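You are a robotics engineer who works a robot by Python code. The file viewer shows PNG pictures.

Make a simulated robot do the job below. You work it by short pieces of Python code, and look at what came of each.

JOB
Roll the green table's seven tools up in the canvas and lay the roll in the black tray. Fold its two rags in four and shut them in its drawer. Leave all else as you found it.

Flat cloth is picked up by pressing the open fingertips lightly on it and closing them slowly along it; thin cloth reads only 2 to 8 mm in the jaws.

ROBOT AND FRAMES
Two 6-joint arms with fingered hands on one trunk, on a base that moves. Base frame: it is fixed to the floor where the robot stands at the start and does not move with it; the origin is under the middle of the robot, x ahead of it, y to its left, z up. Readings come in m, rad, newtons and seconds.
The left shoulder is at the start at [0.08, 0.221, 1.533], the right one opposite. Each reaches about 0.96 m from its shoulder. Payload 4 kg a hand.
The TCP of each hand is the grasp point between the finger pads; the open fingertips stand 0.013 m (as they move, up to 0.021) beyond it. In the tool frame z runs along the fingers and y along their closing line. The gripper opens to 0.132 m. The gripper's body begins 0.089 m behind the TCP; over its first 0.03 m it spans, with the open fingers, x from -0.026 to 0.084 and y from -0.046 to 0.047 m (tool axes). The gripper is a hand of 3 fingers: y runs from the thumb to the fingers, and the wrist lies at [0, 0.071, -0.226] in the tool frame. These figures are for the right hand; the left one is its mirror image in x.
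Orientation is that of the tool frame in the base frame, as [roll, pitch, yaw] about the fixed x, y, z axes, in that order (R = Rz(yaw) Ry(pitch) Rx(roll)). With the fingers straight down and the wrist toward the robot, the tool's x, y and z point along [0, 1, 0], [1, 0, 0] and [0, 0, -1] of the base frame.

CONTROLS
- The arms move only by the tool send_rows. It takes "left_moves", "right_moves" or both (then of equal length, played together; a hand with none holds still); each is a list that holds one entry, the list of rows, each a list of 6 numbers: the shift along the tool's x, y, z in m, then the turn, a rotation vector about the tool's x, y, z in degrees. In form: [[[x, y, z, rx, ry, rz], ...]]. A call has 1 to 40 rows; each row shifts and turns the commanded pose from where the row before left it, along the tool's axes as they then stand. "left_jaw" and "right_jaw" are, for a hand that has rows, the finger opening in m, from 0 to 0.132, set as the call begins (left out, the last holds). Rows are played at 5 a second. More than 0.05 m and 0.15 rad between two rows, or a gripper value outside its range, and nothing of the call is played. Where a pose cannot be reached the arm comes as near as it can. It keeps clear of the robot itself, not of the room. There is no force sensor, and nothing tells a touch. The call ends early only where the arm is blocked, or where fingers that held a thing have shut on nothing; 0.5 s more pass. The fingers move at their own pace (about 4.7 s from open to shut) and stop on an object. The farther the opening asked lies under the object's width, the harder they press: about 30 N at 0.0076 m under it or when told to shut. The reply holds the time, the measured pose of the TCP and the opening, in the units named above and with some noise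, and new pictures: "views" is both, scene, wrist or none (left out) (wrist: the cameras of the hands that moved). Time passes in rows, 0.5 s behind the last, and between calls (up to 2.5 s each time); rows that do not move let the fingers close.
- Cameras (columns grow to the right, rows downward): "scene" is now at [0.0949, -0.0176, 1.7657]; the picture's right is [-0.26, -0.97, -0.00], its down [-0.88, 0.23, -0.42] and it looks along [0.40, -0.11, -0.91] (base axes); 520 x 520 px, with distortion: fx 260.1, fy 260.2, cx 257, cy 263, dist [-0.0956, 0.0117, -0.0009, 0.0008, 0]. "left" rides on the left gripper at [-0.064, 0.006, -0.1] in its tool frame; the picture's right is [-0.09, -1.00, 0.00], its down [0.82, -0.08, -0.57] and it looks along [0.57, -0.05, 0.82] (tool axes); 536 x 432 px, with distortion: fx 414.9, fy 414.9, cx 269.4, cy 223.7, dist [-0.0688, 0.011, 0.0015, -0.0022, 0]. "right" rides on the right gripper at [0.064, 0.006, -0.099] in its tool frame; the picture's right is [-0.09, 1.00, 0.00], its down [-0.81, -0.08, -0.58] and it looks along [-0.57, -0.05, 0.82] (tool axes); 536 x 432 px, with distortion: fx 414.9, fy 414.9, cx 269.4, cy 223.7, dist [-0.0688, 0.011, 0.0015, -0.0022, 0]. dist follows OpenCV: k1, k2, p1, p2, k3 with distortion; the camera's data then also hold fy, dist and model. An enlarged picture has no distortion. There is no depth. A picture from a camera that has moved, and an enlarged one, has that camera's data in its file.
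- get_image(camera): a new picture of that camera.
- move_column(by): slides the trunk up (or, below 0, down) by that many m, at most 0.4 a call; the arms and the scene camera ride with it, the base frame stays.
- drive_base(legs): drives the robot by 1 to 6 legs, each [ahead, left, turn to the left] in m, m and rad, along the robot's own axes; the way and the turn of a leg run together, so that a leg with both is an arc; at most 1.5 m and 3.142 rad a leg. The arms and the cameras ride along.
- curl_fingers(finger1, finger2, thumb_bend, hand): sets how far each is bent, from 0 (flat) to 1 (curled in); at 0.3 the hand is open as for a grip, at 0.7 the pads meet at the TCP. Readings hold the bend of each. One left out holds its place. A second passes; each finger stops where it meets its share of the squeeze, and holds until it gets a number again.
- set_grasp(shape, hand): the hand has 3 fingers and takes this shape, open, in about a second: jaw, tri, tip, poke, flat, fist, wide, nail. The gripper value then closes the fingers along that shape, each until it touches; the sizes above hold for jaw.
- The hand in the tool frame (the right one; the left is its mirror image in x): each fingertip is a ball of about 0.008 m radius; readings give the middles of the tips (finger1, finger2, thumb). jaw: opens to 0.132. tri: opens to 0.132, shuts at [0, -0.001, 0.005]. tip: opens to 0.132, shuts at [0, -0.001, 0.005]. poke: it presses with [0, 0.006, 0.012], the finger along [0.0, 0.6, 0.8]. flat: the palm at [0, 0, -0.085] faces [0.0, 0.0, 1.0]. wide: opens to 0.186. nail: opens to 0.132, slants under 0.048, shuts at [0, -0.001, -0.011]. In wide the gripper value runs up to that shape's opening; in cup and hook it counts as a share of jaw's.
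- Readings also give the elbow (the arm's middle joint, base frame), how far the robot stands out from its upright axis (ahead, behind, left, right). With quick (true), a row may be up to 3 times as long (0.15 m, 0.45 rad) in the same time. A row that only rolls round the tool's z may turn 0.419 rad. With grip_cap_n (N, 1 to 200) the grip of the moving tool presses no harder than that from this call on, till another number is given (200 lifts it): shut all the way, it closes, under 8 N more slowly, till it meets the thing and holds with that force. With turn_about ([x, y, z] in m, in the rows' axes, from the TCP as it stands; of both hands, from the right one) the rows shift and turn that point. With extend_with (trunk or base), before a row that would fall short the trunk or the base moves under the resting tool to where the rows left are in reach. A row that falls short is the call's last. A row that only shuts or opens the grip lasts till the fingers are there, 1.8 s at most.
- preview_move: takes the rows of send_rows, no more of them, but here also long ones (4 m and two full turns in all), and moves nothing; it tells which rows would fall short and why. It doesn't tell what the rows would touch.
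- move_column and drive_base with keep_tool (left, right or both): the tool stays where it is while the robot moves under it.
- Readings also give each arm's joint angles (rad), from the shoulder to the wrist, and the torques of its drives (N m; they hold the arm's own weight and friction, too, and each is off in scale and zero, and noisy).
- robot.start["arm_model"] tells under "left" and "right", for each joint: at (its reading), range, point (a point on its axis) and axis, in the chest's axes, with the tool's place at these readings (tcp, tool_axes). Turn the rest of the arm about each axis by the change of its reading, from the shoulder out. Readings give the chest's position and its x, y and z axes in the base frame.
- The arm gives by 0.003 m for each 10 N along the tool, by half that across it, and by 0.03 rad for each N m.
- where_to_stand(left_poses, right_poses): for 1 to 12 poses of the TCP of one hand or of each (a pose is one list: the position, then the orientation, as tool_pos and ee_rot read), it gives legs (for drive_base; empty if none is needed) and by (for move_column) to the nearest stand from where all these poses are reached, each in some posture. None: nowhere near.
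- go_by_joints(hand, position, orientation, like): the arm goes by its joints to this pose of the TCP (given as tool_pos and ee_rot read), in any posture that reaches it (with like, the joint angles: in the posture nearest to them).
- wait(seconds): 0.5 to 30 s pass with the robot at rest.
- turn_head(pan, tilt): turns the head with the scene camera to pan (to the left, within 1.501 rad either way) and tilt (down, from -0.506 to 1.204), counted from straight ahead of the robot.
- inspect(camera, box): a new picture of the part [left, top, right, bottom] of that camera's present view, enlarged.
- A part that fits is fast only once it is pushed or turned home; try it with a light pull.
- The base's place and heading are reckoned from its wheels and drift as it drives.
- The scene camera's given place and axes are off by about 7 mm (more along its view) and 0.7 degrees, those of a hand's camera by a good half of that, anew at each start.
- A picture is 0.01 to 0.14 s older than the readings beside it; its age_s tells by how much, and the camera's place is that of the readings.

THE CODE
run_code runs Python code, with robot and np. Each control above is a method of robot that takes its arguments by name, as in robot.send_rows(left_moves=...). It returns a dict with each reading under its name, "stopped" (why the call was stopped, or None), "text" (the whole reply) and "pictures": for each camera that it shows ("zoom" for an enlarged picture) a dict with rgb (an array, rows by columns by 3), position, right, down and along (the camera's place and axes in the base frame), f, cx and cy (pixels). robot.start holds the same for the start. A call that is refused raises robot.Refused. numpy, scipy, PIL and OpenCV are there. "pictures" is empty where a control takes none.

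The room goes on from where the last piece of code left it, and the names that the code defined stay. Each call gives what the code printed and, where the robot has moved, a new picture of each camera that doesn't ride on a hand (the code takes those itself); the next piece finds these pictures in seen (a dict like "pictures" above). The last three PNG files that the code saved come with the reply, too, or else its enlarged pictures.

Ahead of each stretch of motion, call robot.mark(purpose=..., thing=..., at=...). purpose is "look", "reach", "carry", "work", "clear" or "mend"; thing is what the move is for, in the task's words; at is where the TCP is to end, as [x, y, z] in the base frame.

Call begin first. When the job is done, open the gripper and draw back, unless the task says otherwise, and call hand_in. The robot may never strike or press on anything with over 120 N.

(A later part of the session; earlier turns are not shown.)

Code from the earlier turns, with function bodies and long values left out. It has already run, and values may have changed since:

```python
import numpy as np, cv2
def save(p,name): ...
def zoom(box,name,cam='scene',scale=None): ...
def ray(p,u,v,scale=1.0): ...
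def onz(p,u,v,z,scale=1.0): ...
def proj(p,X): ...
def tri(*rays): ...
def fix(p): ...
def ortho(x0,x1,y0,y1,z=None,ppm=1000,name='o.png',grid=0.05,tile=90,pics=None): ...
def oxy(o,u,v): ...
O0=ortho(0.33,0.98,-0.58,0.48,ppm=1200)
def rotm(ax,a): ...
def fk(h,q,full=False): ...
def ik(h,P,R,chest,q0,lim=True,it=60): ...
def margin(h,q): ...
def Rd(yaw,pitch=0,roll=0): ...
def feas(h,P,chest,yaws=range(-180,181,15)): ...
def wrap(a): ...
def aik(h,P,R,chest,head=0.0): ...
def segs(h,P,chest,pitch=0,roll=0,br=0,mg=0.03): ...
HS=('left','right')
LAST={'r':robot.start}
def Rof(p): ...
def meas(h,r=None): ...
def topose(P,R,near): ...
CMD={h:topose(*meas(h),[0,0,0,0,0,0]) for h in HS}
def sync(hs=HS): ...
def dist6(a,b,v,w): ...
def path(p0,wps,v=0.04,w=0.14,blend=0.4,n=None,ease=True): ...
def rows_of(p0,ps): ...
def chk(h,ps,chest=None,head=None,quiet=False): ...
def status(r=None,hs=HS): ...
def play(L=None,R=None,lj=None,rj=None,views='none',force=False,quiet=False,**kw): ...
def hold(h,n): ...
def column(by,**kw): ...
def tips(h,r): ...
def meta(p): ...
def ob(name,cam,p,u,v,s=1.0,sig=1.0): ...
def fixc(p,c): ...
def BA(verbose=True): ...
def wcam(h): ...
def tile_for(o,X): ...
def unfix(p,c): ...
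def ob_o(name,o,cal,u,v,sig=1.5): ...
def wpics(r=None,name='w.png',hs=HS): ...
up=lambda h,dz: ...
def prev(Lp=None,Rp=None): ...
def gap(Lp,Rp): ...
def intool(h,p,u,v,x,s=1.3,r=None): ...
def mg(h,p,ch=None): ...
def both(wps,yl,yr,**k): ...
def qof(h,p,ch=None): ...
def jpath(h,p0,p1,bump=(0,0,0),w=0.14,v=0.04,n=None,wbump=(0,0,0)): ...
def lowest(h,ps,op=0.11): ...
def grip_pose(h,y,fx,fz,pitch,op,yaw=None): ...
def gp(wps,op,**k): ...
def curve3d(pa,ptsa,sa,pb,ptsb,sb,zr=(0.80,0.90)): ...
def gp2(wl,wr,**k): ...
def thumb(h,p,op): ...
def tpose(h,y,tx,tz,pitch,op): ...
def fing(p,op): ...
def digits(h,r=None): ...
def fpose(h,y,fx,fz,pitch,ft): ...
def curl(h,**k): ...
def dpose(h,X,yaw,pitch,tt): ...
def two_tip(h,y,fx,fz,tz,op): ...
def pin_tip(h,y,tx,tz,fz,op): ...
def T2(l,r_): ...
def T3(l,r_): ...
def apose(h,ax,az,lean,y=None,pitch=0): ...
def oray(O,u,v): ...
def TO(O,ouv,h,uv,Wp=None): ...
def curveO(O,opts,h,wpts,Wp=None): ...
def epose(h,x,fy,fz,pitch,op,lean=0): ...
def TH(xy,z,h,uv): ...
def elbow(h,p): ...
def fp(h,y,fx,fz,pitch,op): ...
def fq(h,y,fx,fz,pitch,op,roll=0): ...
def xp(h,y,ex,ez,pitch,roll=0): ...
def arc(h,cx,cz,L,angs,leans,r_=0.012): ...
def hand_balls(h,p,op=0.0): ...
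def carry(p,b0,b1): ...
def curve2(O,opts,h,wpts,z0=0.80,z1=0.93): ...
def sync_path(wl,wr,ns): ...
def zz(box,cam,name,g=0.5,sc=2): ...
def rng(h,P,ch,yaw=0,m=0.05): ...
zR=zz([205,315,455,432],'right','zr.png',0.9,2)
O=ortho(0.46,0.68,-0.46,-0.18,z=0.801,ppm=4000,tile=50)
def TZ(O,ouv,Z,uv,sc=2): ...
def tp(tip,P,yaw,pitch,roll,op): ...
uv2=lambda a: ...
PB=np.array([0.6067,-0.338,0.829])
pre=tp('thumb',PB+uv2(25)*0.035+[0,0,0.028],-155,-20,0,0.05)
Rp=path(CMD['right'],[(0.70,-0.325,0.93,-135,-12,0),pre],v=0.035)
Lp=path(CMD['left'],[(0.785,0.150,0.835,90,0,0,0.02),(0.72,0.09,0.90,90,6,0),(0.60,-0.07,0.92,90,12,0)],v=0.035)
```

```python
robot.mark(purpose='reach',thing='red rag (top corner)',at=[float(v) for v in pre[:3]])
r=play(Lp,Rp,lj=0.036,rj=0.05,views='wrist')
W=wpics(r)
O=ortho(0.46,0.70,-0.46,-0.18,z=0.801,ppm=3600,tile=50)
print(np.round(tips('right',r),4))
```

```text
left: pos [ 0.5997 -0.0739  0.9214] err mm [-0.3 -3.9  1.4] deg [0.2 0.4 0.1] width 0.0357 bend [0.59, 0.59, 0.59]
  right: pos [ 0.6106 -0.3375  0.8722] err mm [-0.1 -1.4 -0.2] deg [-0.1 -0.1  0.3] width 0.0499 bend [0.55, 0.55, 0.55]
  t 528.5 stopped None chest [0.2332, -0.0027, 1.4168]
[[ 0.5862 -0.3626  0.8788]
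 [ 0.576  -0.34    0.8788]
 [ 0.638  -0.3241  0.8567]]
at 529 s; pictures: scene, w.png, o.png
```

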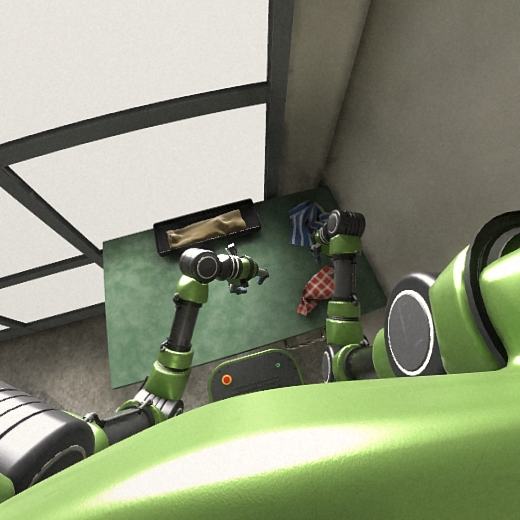

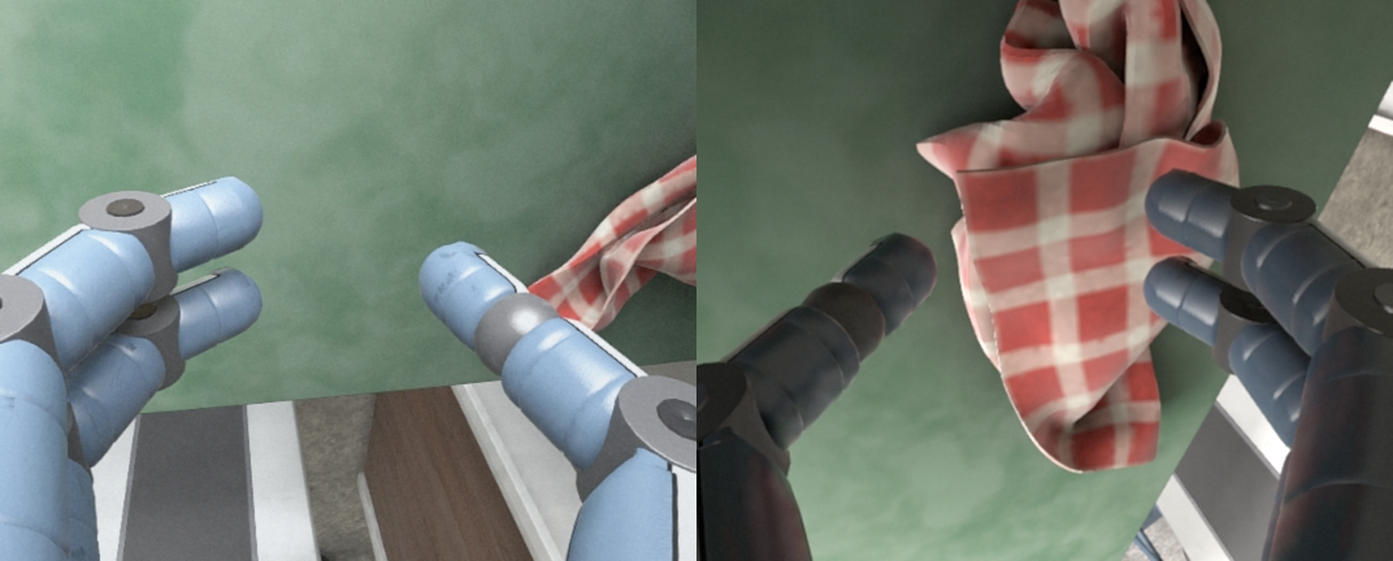

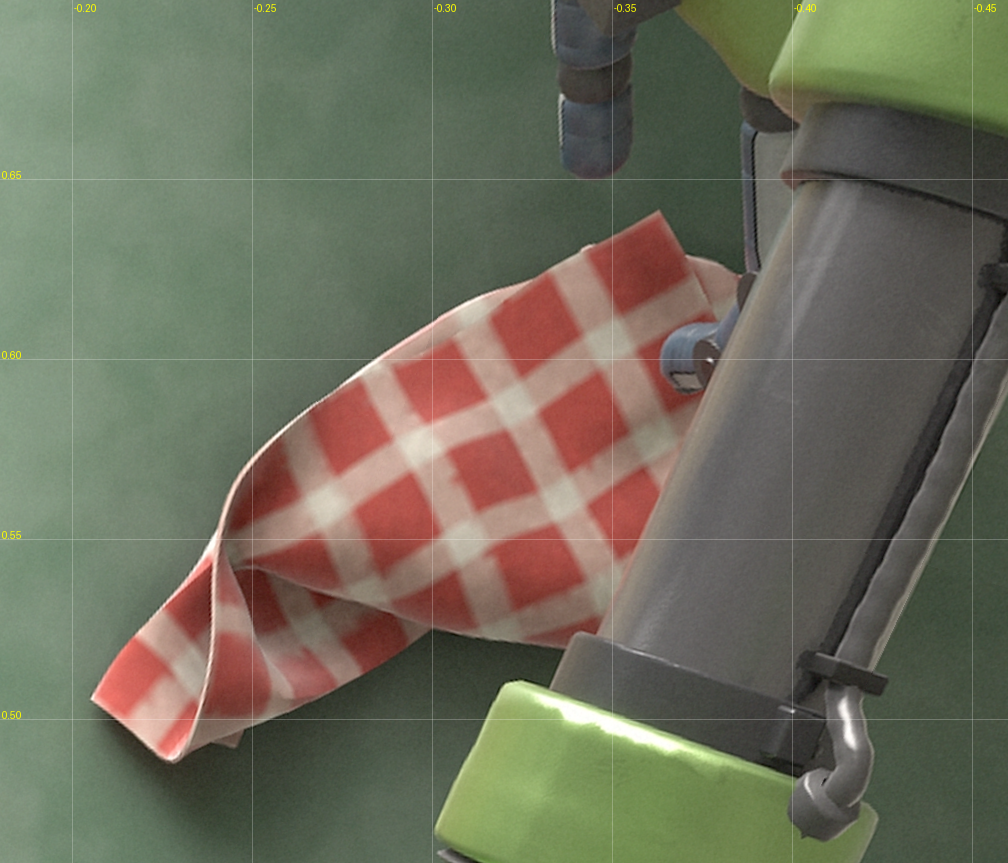

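```python
zS=zz([150,70,330,250],'right','zr.png',0.6,2)
print('B',TO(O,(660,211),'right',(958,171)),'x11',TO(O,(612,340),'right',(1055,230)),'edge1',TO(O,(567,262),'right',(968,243)))
def TW(h,uv,Z,zuv,sc=2):
    X,e=tri(ray(W[h],uv[0]-(697 if h=='right' else 0),uv[1],1.3),ray(Z,zuv[0],zuv[1],sc)); return np.round(X,4),np.round(e,4)
print('B',TW('right',(958,171),zR,(668,511)),'tip',TW('right',(917,146),zR,(615,352)),'low2',TW('right',(952,232),zR,(470,405)), TW('right',(1003,128),zR,(700,490)))
```

```text
B (array([ 0.6264, -0.3468,  0.8422]), array([0., 0.])) x11 (array([ 0.593 , -0.3349,  0.8399]), array([0.0001, 0.0001])) edge1 (array([ 0.6156, -0.3246,  0.8351]), array([0.0004, 0.0004]))
B (array([ 0.626 , -0.3464,  0.8406]), array([0.0001, 0.0001])) tip (array([ 0.6302, -0.3413,  0.8046]), array([0.0005, 0.0005])) low2 (array([ 0.6098, -0.3114,  0.7998]), array([0.0007, 0.0007])) (array([ 0.6123, -0.3567,  0.8264]), array([0.0003, 0.0003]))
at 529 s; pictures: zr.png
```

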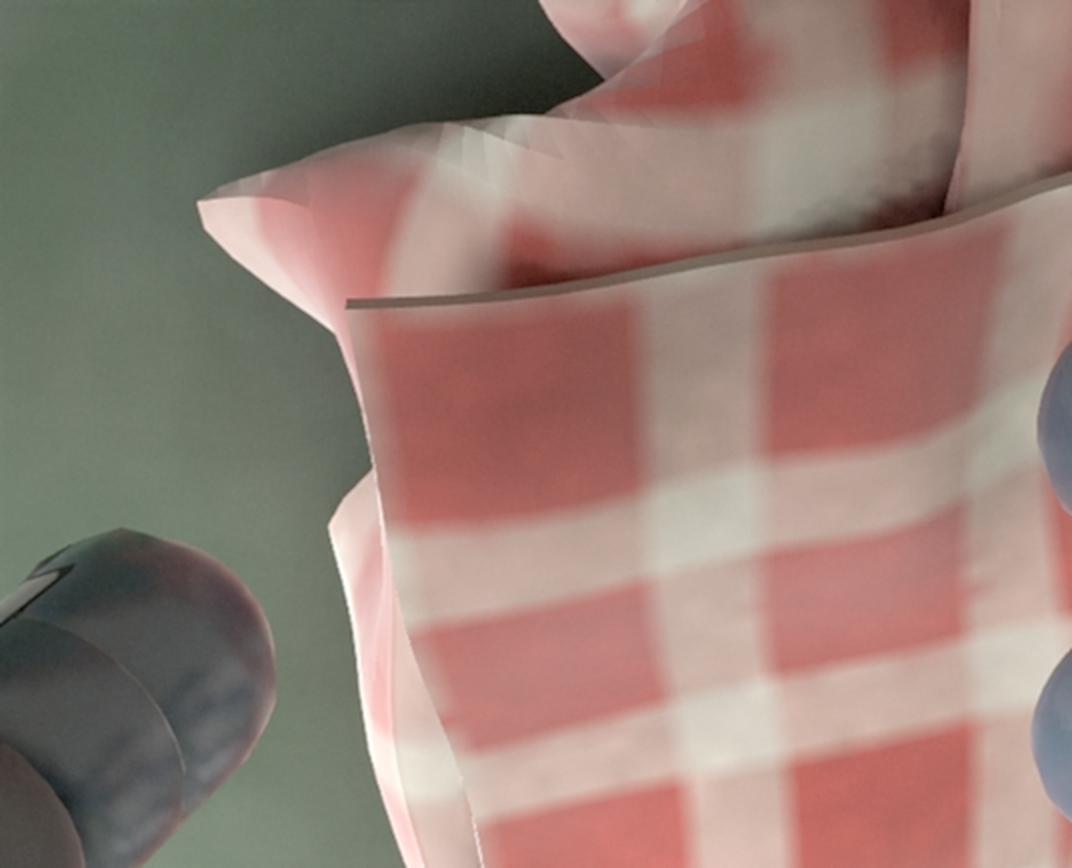

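```python
PB=np.array([0.6080,-0.3365,0.831])
a=tp('thumb',PB+uv2(25)*0.027+[0,0,-0.003],-155,-20,0,0.05)
b=tp('thumb',PB+uv2(25)*0.008+[0,0,-0.001],-155,-20,0,0.05)
c=tp('thumb',PB+[0,0,0.004],-155,-20,0,0.05)
Rp=path(CMD['right'],[list(a)+[0.015],list(b)+[0.008],list(c)+[0.006]],blend=0.3)
assert prev(None,Rp)
r=play(None,Rp,quiet=True)
Rp=[tp('thumb',PB+[0,0,0.004+0.011*min(1,(i+1)/5)],-155,-20,0,max(0,0.05-0.0056*(i+1))) for i in range(11)]
r=play(None,Rp,rj=0.0,grip_cap_n=12,views='wrist')
zS=zz([130,70,400,300],'right','zr.png',0.6,2)
print(np.round(tips('right',r),4))
```

```text
right: pos [ 0.6013 -0.3416  0.8525] err mm [-0.3 -2.1 -0.3] deg [-0.1 -0.1  0.3] width 0.0 bend [0.7, 0.7, 0.7]
  t 533.3 stopped None chest [0.2331, -0.0027, 1.4168]
[[ 0.5988 -0.3557  0.8475]
 [ 0.5892 -0.3338  0.8491]
 [ 0.6054 -0.3396  0.8449]]
at 533 s; pictures: scene, zr.png
```

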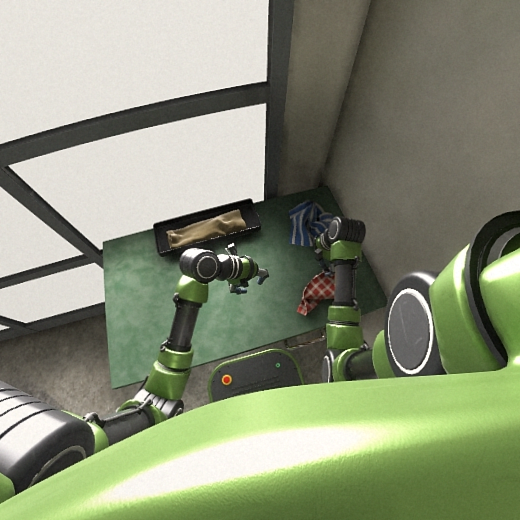

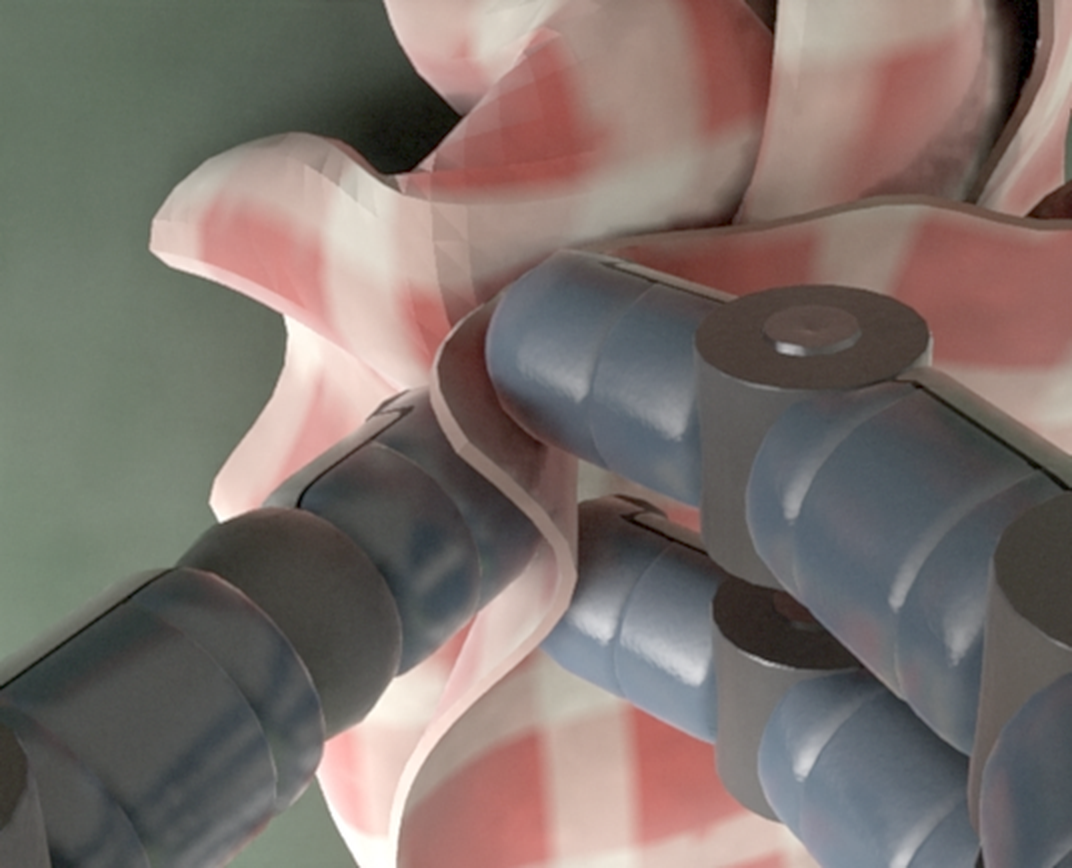

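```python
def rng2(h,P,ch,yaw,roll=0,m=0.06):
    ok=[p for p in range(-40,95,5) if (mg(h,(*P,yaw,p,roll),ch) or -9)>m]
    return (min(ok),max(ok)) if ok else None
for cz in (1.417,1.50,1.58):
    ch=np.array([0.2335,0,cz]); print(cz)
    for P in [(0.62,-0.3,1.0),(0.66,-0.12,1.2),(0.72,-0.12,1.2),(0.76,-0.13,1.11),(0.62,-0.13,0.95),(0.5,-0.13,0.82),(0.76,-0.13,0.82)]:
        print('  R',P,[(y,rng2('right',P,ch,y)) for y in (-140,-155,-165,-175)])
    for P in [(0.66,0.10,0.93),(0.66,-0.05,0.90)]:
        print('  L',P,[(y,ro,rng2('left',P,ch,y,ro)) for y in (120,140,155) for ro in (30,50)])
```

```text
1.417
  R (0.62, -0.3, 1.0) [(-140, (-5, 90)), (-155, (-15, 90)), (-165, (-15, 90)), (-175, (-15, 90))]
  R (0.66, -0.12, 1.2) [(-140, (80, 90)), (-155, (85, 90)), (-165, None), (-175, (85, 90))]
  R (0.72, -0.12, 1.2) [(-140, (65, 90)), (-155, (75, 90)), (-165, (80, 80)), (-175, (80, 90))]
  R (0.76, -0.13, 1.11) [(-140, (0, 90)), (-155, (20, 90)), (-165, (55, 75)), (-175, (45, 85))]
  R (0.62, -0.13, 0.95) [(-140, (-30, 90)), (-155, (10, 90)), (-165, (40, 50)), (-175, (0, 90))]
  R (0.5, -0.13, 0.82) [(-140, (-25, 50)), (-155, (25, 45)), (-165, (-10, 40)), (-175, (-40, 40))]
  R (0.76, -0.13, 0.82) [(-140, (-40, 85)), (-155, (-35, 90)), (-165, (25, 50)), (-175, (15, 60))]
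  L (0.66, 0.1, 0.93) [(120, 30, (-20, 75)), (120, 50, (-15, 50)), (140, 30, (-15, 90)), (140, 50, (-5, 75)), (155, 30, (5, 90)), (155, 50, (-40, 90))]
  L (0.66, -0.05, 0.9) [(120, 30, (-25, 90)), (120, 50, (-15, 75)), (140, 30, (5, 90)), (140, 50, (-40, 90)), (155, 30, (-40, 90)), (155, 50, (-40, 90))]
1.5
  R (0.62, -0.3, 1.0) [(-140, (-35, 80)), (-155, (-35, 90)), (-165, (-40, 90)), (-175, (-40, 90))]
  R (0.66, -0.12, 1.2) [(-140, (60, 90)), (-155, (65, 90)), (-165, None), (-175, (65, 90))]
  R (0.72, -0.12, 1.2) [(-140, (5, 90)), (-155, (55, 90)), (-165, (65, 70)), (-175, (55, 90))]
  R (0.76, -0.13, 1.11) [(-140, (-20, 90)), (-155, (0, 90)), (-165, (45, 70)), (-175, (35, 75))]
  R (0.62, -0.13, 0.95) [(-140, (-40, 90)), (-155, (0, 90)), (-165, (35, 40)), (-175, (-10, 90))]
  R (0.5, -0.13, 0.82) [(-140, (-30, 55)), (-155, (20, 45)), (-165, (-15, 40)), (-175, (-40, 40))]
  R (0.76, -0.13, 0.82) [(-140, (-40, 65)), (-155, (-35, 70)), (-165, (15, 40)), (-175, (5, 50))]
  L (0.66, 0.1, 0.93) [(120, 30, (-40, 65)), (120, 50, (-40, 45)), (140, 30, (-30, 85)), (140, 50, (-25, 65)), (155, 30, (-10, 90)), (155, 50, (-10, 80))]
  L (0.66, -0.05, 0.9) [(120, 30, (-40, 75)), (120, 50, (-40, 55)), (140, 30, (-5, 85)), (140, 50, (-10, 75)), (155, 30, (-40, 90)), (155, 50, (-40, 85))]
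1.58
  R (0.62, -0.3, 1.0) [(-140, (-40, 70)), (-155, (-40, 85)), (-165, (-40, 90)), (-175, (-40, 90))]
  R (0.66, -0.12, 1.2) [(-140, (-10, 90)), (-155, (40, 90)), (-165, (55, 60)), (-175, (15, 90))]
  R (0.72, -0.12, 1.2) [(-140, (-15, 90)), (-155, (15, 90)), (-165, (55, 60)), (-175, (25, 85))]
  R (0.76, -0.13, 1.11) [(-140, (-40, 90)), (-155, (-25, 90)), (-165, (35, 60)), (-175, (25, 70))]
  R (0.62, -0.13, 0.95) [(-140, (-40, 85)), (-155, (-5, 90)), (-165, (30, 35)), (-175, (-15, 90))]
  R (0.5, -0.13, 0.82) [(-140, (-30, 60)), (-155, (15, 45)), (-165, (-20, 40)), (-175, (-40, 40))]
  R (0.76, -0.13, 0.82) [(-140, (-25, 45)), (-155, (-25, 50)), (-165, (10, 30)), (-175, (-5, 40))]
  L (0.66, 0.1, 0.93) [(120, 30, (-40, 60)), (120, 50, (-40, 35)), (140, 30, (-40, 70)), (140, 50, (-40, 55)), (155, 30, (-20, 80)), (155, 50, (-25, 65))]
  L (0.66, -0.05, 0.9) [(120, 30, (-30, 55)), (120, 50, (-5, 15)), (140, 30, (-20, 65)), (140, 50, (-30, 45)), (155, 30, (0, 70)), (155, 50, (-15, 55))]
at 533 s; pictures: none, as the robot has not moved
```

```python
ch=np.array([0.2335,-0.0027,1.4168+0.14])
R0_=CMD['right']+[0,0,0.14,0,0,0]; L0_=CMD['left']+[0,0,0.14,0,0,0]
Rp=path(R0_,[(0.63,-0.31,1.17,-145,15,0),(0.72,-0.12,1.195,-140,15,0)],v=0.035)
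Lp=path(L0_,[(0.66,0.06,0.99,115,15,15),(0.72,0.10,0.94,140,15,42)],v=0.035)
print(len(Lp),len(Rp))
print([mg('right',p,ch) for p in Rp]);print([mg('left',p,ch) for p in Lp]); gap(Lp,Rp); print(lowest('left',Lp,0.04))
p=Lp[-1]; Rl=Rof(p); print('cam',p[:3]+Rl@np.array([-0.064,0.006,-0.1]),'along',Rl@np.array([0.57,-0.05,0.82]),'down',Rl@np.array([0.82,-0.08,-0.57]))
```

```text
10 12
[0.42, 0.39, 0.33, 0.25, 0.19, 0.15, 0.14, 0.14, 0.15, 0.18, 0.21, 0.23]
[0.56, 0.6, 0.6, 0.59, 0.59, 0.59, 0.59, 0.6, 0.62, 0.63]
  hands gap min 0.179 at row 0
{'zmin': array([1.033, 1.017, 1.001, 0.985, 0.968, 0.954, 0.942, 0.93 , 0.919, 0.913]), 'xmax': np.float64(0.8087548211664904), 'ymin': np.float64(-0.12680917478764742)}
cam [0.7829 0.1967 0.9689] along [-0.5428 -0.8138 -0.2073] down [-0.2801 -0.0626  0.9599]
at 533 s; pictures: none, as the robot has not moved
```

```python
robot.mark(purpose='carry',thing='red rag (lift by its corner to hang it out)',at=[0.72,-0.12,1.195])
c0={h:CMD[h].copy() for h in HS}
r=column(0.14)
print({h:np.round(CMD[h]-c0[h],4) for h in HS})
Rp=path(CMD['right'],[(0.63,-0.31,1.17,-145,15,0),(0.72,-0.12,1.195,-140,15,0)],v=0.033)
Lp=path(CMD['left'],[(0.66,0.06,0.99,115,15,15),(0.72,0.10,0.94,140,15,42)],v=0.035)
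assert prev(Lp,Rp)
r=play(Lp,Rp+[Rp[-1]]*2,grip_cap_n=15,views='wrist')
W=wpics(r)
zS=zz([190,190,370,370],'scene','z.png',0.8,2)
```

```text
left: pos [ 0.6006 -0.0742  1.0603] err mm [0. 0. 0.] deg [0. 0. 0.] width 0.0357 bend [0.59, 0.59, 0.59]
  right: pos [ 0.6023 -0.3412  0.992 ] err mm [0. 0. 0.] deg [ 0.  0. -0.] width 0.0 bend [0.71, 0.71, 0.7]
  t 535.7 stopped None chest [0.2334, -0.0028, 1.5568]
{'left': array([ 0.0006, -0.0042,  0.1403,  0.1999, -0.1063,  0.527 ]), 'right': array([ 0.0007, -0.0017,  0.1392,  0.1933,  0.0272,  0.1829])}
  left: pos [0.7195 0.1    0.9409] err mm [-0.5  0.   0.9] deg [-0.3 -0.5  0.1] width 0.0357 bend [0.59, 0.59, 0.59]
  right: pos [ 0.7195 -0.1197  1.1958] err mm [-0.5  0.3  0.8] deg [-0.1  0.1 -0. ] width 0.0 bend [0.71, 0.71, 0.7]
  t 539.1 stopped None chest [0.2342, -0.0017, 1.5569]
at 540 s; pictures: scene, w.png, z.png
```

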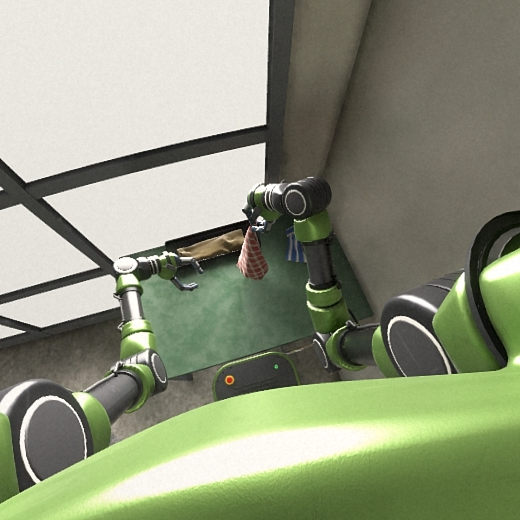

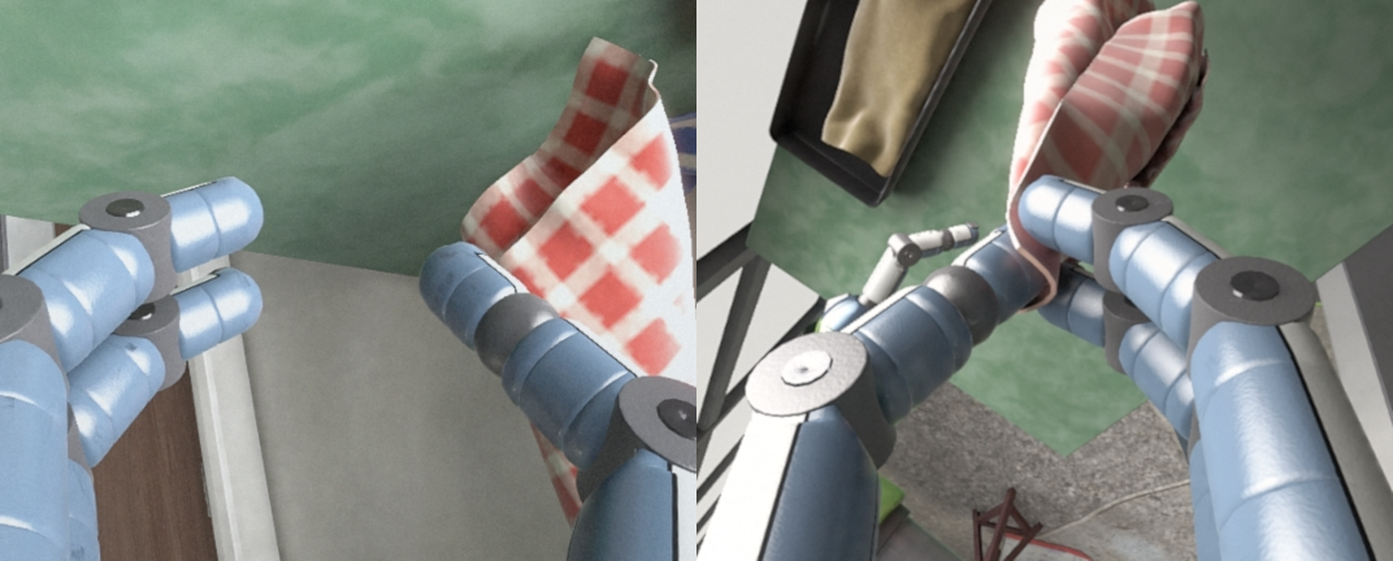

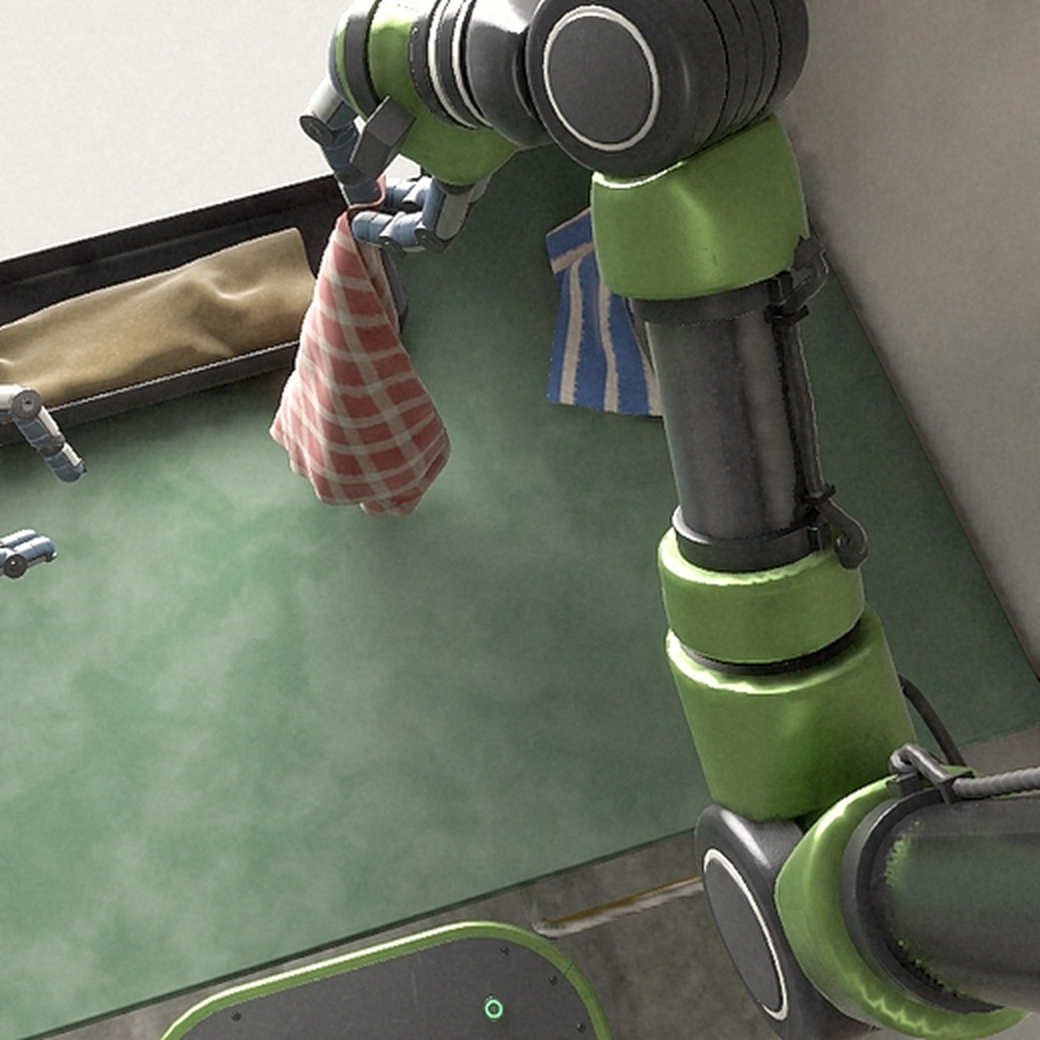

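```python
zS=zz([222,215,290,283],'scene','z.png',0.8,2)
zL=zz([320,0,536,300],'left','zl.png',1.0,2)
zR=zz([220,0,420,170],'right','zr.png',0.9,2)
```

```text
at 542 s; pictures: z.png, zl.png, zr.png
```

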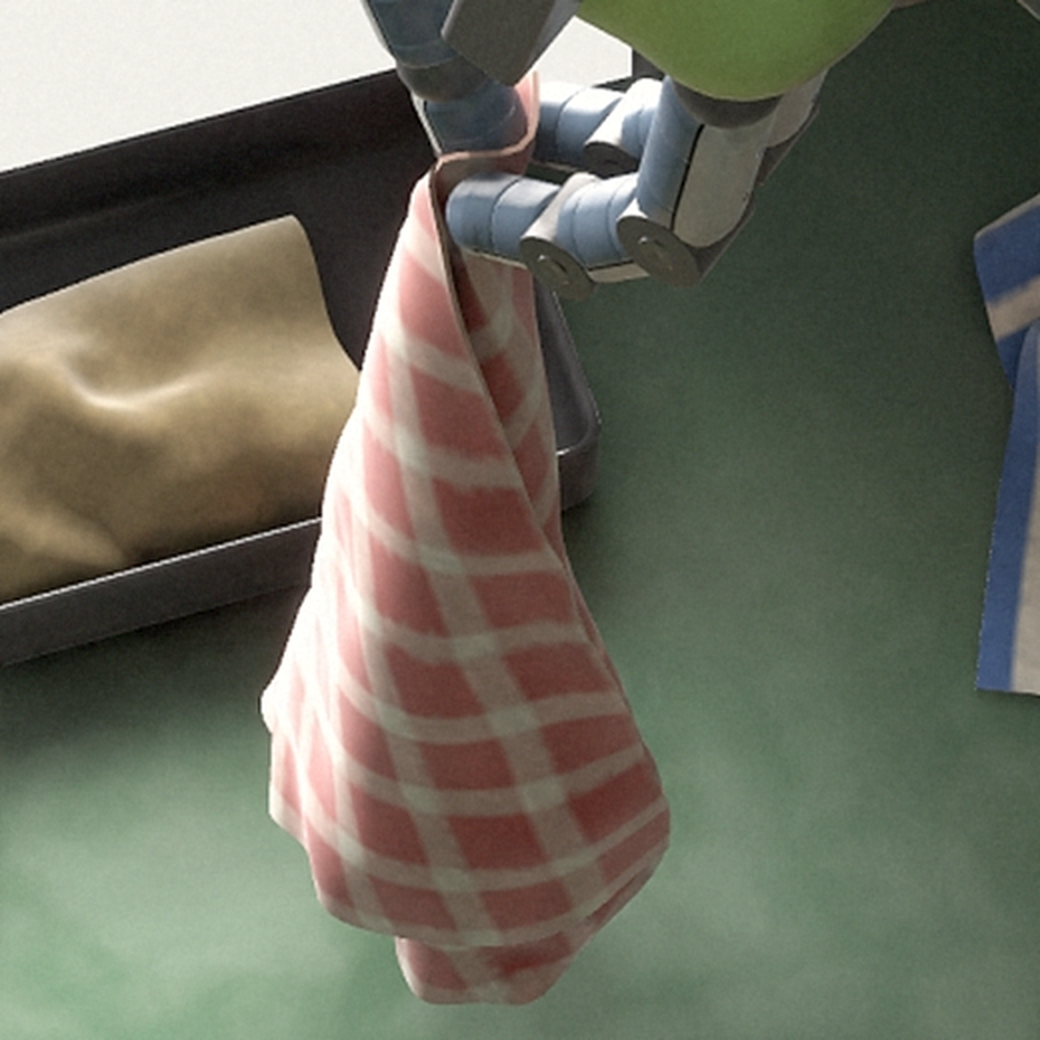

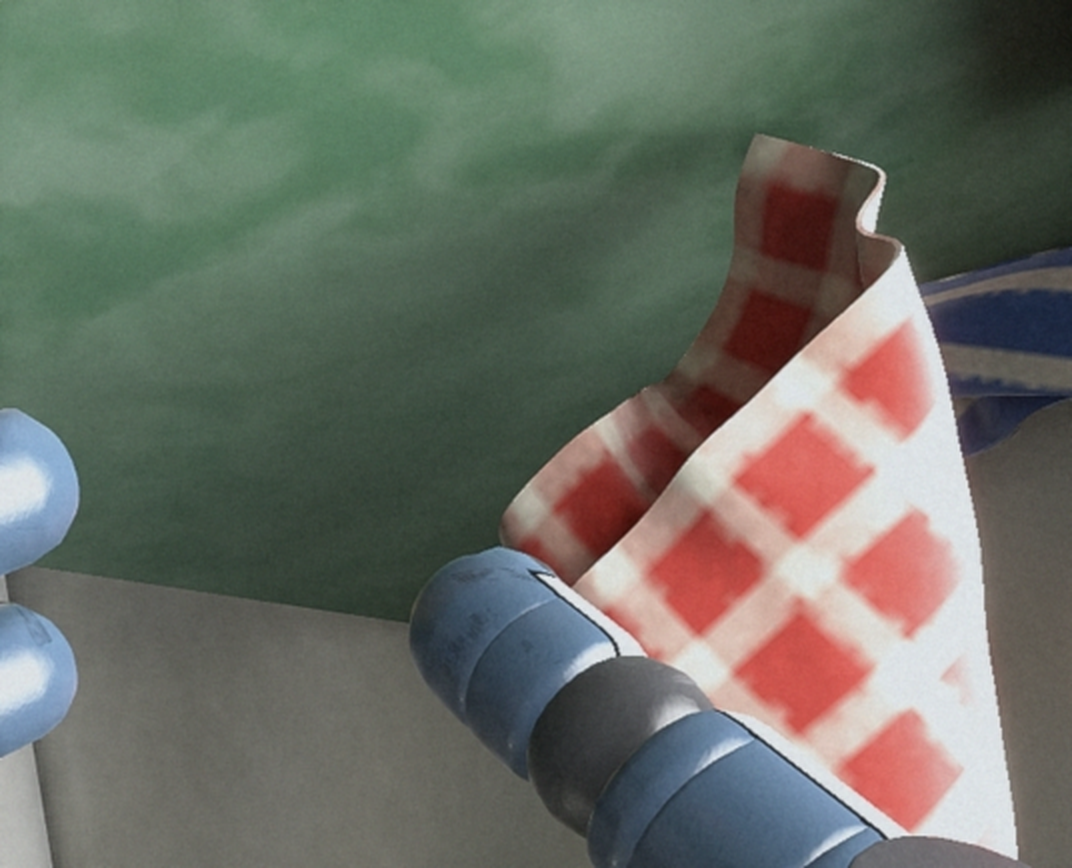

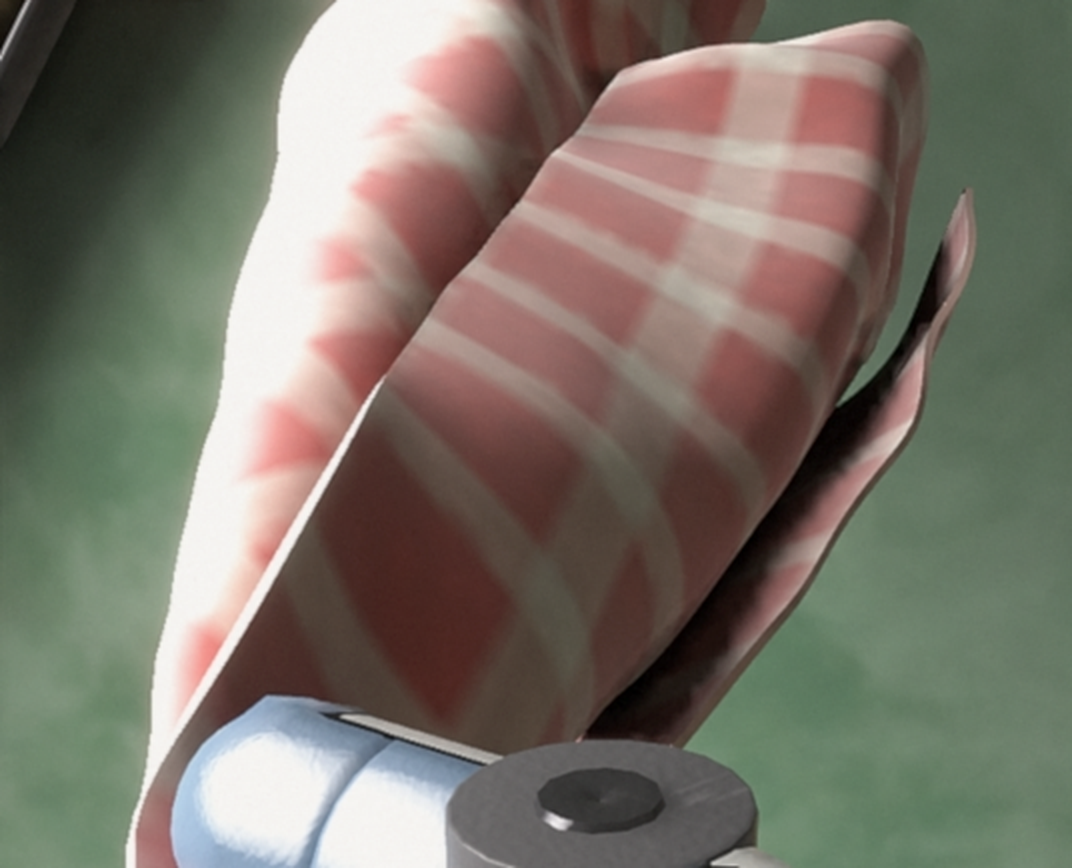

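```python
def ZZ(Z1,a,Z2,b):
    X,e=tri(ray(Z1,a[0],a[1],2),ray(Z2,b[0],b[1],2)); return np.round(X,4),np.round(e,4)
def epi(Z1,a,Z2,zs):
    for z in zs:
        P=onz(Z1,a[0],a[1],z,2); print('   ',np.round(P,3),np.round(proj(Z2,P[None])[0]*2))
print('A');epi(zR,(967,190),zS,(0.88,0.90,0.92,0.94,0.96))
print('D');epi(zR,(620,72),zS,(0.88,0.90,0.92,0.94,0.96))
print('D fold');epi(zR,(900,22),zS,(0.88,0.90,0.92,0.94,0.96))
print('bulge');epi(zR,(290,60),zS,(0.86,0.88,0.90,0.92,0.94))
print('E in left'); 
for a in [(757,135),(885,175),(903,245),(505,515)]:
    print(a); o,d=ray(zL,a[0],a[1],2)
    for y in (-0.08,-0.11,-0.14,-0.17):
        P=o+d*(y-o[1])/d[1]; print('   ',np.round(P,3),np.round(proj(zS,P[None])[0]*2),np.round(proj(zR,P[None])[0]*2))
```

```text
A
    [ 0.673 -0.137  0.88 ] [641. 984.]
    [ 0.677 -0.139  0.9  ] [649. 940.]
    [ 0.68  -0.142  0.92 ] [658. 895.]
    [ 0.683 -0.145  0.94 ] [667. 847.]
    [ 0.686 -0.147  0.96 ] [677. 799.]
D
    [ 0.736 -0.114  0.88 ] [486. 788.]
    [ 0.736 -0.117  0.9  ] [499. 752.]
    [ 0.736 -0.121  0.92 ] [513. 713.]
    [ 0.736 -0.125  0.94 ] [527. 674.]
    [ 0.736 -0.129  0.96 ] [542. 633.]
D fold
    [ 0.702 -0.149  0.88 ] [656. 871.]
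    [ 0.704 -0.151  0.9  ] [664. 831.]
    [ 0.705 -0.153  0.92 ] [672. 790.]
    [ 0.707 -0.155  0.94 ] [680. 747.]
    [ 0.709 -0.157  0.96 ] [689. 703.]
bulge
    [ 0.789 -0.072  0.86 ] [283. 682.]
    [ 0.786 -0.078  0.88 ] [301. 651.]
    [ 0.784 -0.083  0.9  ] [320. 619.]
    [ 0.782 -0.089  0.92 ] [339. 586.]
    [ 0.779 -0.094  0.94 ] [359. 552.]
E in left
(757, 135)
    [ 0.768 -0.08   0.822] [337. 802.] [431.  63.]
    [ 0.766 -0.11   0.806] [447. 805.] [539. -72.]
    [ 0.764 -0.14   0.791] [554. 807.] [ 649. -210.]
    [ 0.763 -0.17   0.775] [658. 810.] [ 762. -352.]
(885, 175)
    [ 0.789 -0.08   0.845] [314. 699.] [328.  12.]
    [ 0.789 -0.11   0.832] [423. 692.] [ 429. -137.]
    [ 0.79  -0.14   0.818] [529. 685.] [ 533. -292.]
    [ 0.79  -0.17   0.805] [632. 679.] [ 642. -454.]
(903, 245)
    [ 0.788 -0.08   0.862] [311. 676.] [313.  29.]
    [ 0.788 -0.11   0.85 ] [422. 667.] [ 415. -123.]
    [ 0.788 -0.14   0.839] [530. 657.] [ 523. -283.]
    [ 0.788 -0.17   0.827] [635. 649.] [ 635. -451.]
(505, 515)
    [ 0.686 -0.08   0.886] [408. 989.] [699. 405.]
    [ 0.675 -0.11   0.877] [ 536. 1010.] [854. 302.]
    [ 0.664 -0.14   0.869] [ 663. 1031.] [1016.  195.]
    [ 0.653 -0.17   0.86 ] [ 788. 1052.] [1187.   82.]
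at 542 s; pictures: none, as the robot has not moved
```

```python
def curve3(Z1,pts,Z2,poly):
    poly=np.array(poly,float); out=[]
    dense=np.concatenate([np.linspace(poly[i],poly[i+1],60) for i in range(len(poly)-1)])
    for a in pts:
        best=min(((tri(ray(Z1,a[0],a[1],2),ray(Z2,b[0],b[1],2)),b) for b in dense),key=lambda t:t[0][1][0])
        out.append(best[0][0]); print(a,np.round(best[0][0],4),np.round(best[0][1][0],4),np.round(best[1]))
    return np.array(out)
_=curve3(zR,[(967,190),(965,275),(930,355),(915,425),(850,520),(795,605),(700,730)],zS,[(440,200),(465,330),(520,480),(575,590),(620,690),(655,760),(670,820),(665,855)])
for yaw,ro in [(110,-55),(110,-45),(100,-55),(120,-50),(90,-55)]:
    g=tp('thumb',(0.69,-0.175,0.955),yaw,0,ro,0.05)
    Lp=path(CMD['left'],[(0.61,0.0,0.965,115,5,-15),g])
    print(yaw,ro,np.round(g,3),len(Lp),chk('left',Lp,quiet=True),prev(Lp,None),np.round(elbow('left',g),3))
print(LAST['r']['right_elbow'])
```

```text
(967, 190) [ 0.6823 -0.1442  0.937 ] 0.0002 [665. 855.]
(965, 275) [ 0.6807 -0.142   0.9783] 0.0 [663. 792.]
(930, 355) [ 0.6823 -0.137   1.0081] 0.0 [643. 735.]
(915, 425) [ 0.681  -0.1333  1.0257] 0.0 [630. 710.]
(850, 520) [ 0.6847 -0.1272  1.0539] 0.0 [599. 644.]
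(795, 605) [ 0.6873 -0.1226  1.0756] 0.0 [576. 592.]
(700, 730) [ 0.6917 -0.116   1.1033] 0.0 [539. 517.]
left hand would fall short: row 12, 13, 14 (row 12: joint 6 at its end (1 is at the shoulder); short by 0.011 m and 0.052 rad; another posture of the arm reaches the last pose; with extend_with the robot looks for a place from which the rows are in reach)
left fingertips at the last pose, as now bent (base frame): [[0.677, -0.116, 0.965], [0.664, -0.121, 0.946], [0.687, -0.168, 0.957]]
110 -55 [  0.675  -0.144   0.957 110.      0.    -55.   ] 14 (np.float64(-0.07873201573471844), np.float64(6.139812234876636)) False [0.34  0.159 1.186]
left hand would fall short: row 13 (row 13: joint 6 at its end (1 is at the shoulder); short by 0.011 m and 0.035 rad; another posture of the arm reaches the last pose; with extend_with the robot looks for a place from which the rows are in reach)
left fingertips at the last pose, as now bent (base frame): [[0.678, -0.115, 0.963], [0.662, -0.121, 0.947], [0.687, -0.168, 0.957]]
110 -45 [  0.676  -0.144   0.958 110.      0.    -45.   ] 13 (np.float64(-0.07923026631252617), np.float64(0.2417757745784922)) False [0.342 0.165 1.185]
100 -55 [  0.681  -0.142   0.957 100.      0.    -55.   ] 15 (np.float64(-0.06149786487802977), np.float64(0.21957169818735423)) True [0.33  0.187 1.182]
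left hand would fall short: row 12, 13, 14 (row 12: joint 6 at its end (1 is at the shoulder); short by 0.032 m and 0.122 rad; another posture of the arm reaches the last pose; with extend_with the robot looks for a place from which the rows are in reach)
left fingertips at the last pose, as now bent (base frame): [[0.668, -0.118, 0.964], [0.654, -0.127, 0.947], [0.686, -0.169, 0.957]]
120 -50 [  0.67   -0.147   0.958 120.      0.    -50.   ] 14 (np.float64(-0.10328393256148738), np.float64(6.12274102776021)) False [0.351 0.132 1.193]
90 -55 [  0.687  -0.141   0.957  90.      0.    -55.   ] 15 (np.float64(0.40825304949374885), np.float64(0.1590692684656454)) True [0.32  0.207 1.18 ]
[0.352, -0.22, 1.182]
at 542 s; pictures: scene
```

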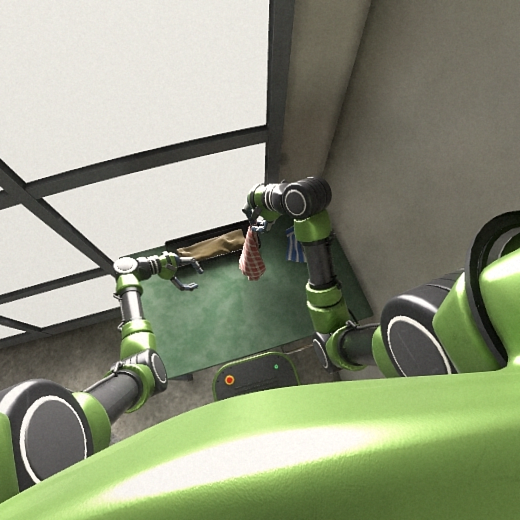

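```python
for y in (-0.12,-0.08,-0.04,0.0):
    print(y,'R',[(yw,mg('right',(0.72,y,1.195,yw,15,0))) for yw in (-140,-145,-150,-155)])
    print('    L',[(yw,ro,mg('left',tp('thumb',(0.69,y-0.045,0.957),yw,0,ro,0.04))) for ro in (-55,-35) for yw in (95,100,105,110,115)])
```

```text
-0.12 R [(-140, 0.23), (-145, 0.21), (-150, 0.14), (-155, 0.06)]
    L [(95, -55, 0.15), (100, -55, -0.04), (105, -55, -0.1), (110, -55, 0.0), (115, -55, 0.09), (95, -35, 0.67), (100, -35, 0.48), (105, -35, 0.3), (110, -35, 0.13), (115, -35, -0.01)]
-0.08 R [(-140, 0.22), (-145, 0.14), (-150, 0.05), (-155, -0.04)]
    L [(95, -55, 0.28), (100, -55, 0.05), (105, -55, -0.11), (110, -55, -0.05), (115, -55, 0.04), (95, -35, 0.78), (100, -35, 0.59), (105, -35, 0.4), (110, -35, 0.22), (115, -35, 0.06)]
-0.04 R [(-140, 0.14), (-145, 0.05), (-150, -0.03), (-155, -0.12)]
    L [(95, -55, 0.46), (100, -55, 0.15), (105, -55, -0.04), (110, -55, -0.11), (115, -55, -0.01), (95, -35, 0.83), (100, -35, 0.71), (105, -35, 0.51), (110, -35, 0.32), (115, -35, 0.15)]
0.0 R [(-140, 0.06), (-145, -0.02), (-150, -0.11), (-155, -0.08)]
    L [(95, -55, 0.74), (100, -55, 0.31), (105, -55, 0.05), (110, -55, -0.11), (115, -55, -0.05), (95, -35, 0.77), (100, -35, 0.78), (105, -35, 0.65), (110, -35, 0.45), (115, -35, 0.26)]
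at 542 s; pictures: none, as the robot has not moved
```

```python
g=tp('thumb',(0.650,-0.160,0.957),101,0,-47,0.044)
Lp=path(CMD['left'],[(0.62,0.0,0.965,115,5,-10),g],v=0.035)
Rp=path(CMD['right'],[(0.72,-0.12,1.195,-149,15,0)],n=5)
print(np.round(g,3),len(Lp)); chk('left',Lp); chk('right',Rp); gap(Lp,Rp)
print(min(min(np.hypot(B[:,0]-0.72,B[:,1]+0.115)-rr) for B,rr in [hand_balls('left',p,0.044) for p in Lp[:-1]]))
assert prev(Lp,Rp)
robot.mark(purpose='reach',thing='red rag (the neighbouring corner)',at=[float(v) for v in g[:3]])
r=play(Lp,Rp,lj=0.044,views='wrist')
W=wpics(r)
zS=zz([222,215,290,283],'scene','z.png',0.8,2)
zR=zz([220,0,450,190],'right','zr.png',0.9,2)
print(np.round(tips('left',r),4))
```

```text
[  0.641  -0.13    0.96  101.      0.    -47.   ] 14
  chk left: 14 rows, min margin 0.06 at row 13 [  0.641  -0.13    0.96  101.      0.    -47.   ], max joint step 0.20
  chk right: 5 rows, min margin 0.16 at row 4 [   0.72    -0.12     1.195 -149.      15.       0.   ], max joint step 0.04
  hands gap min 0.090 at row 11
0.0668701008064301
  left: pos [ 0.6406 -0.131   0.9606] err mm [-0.6 -0.9  0.9] deg [-0.2 -0.4 -0.1] width 0.0434 bend [0.57, 0.57, 0.57]
  right: pos [ 0.72   -0.121   1.1959] err mm [ 0.  -1.   0.9] deg [ 0.2  0.  -0.1] width 0.0 bend [0.71, 0.71, 0.7]
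  t 545.3 stopped None chest [0.2333, -0.0028, 1.5569]
[[ 0.6481 -0.0984  0.9658]
 [ 0.6301 -0.1026  0.9483]
 [ 0.6494 -0.1607  0.9575]]
at 545 s; pictures: scene, w.png, z.png, zr.png
```

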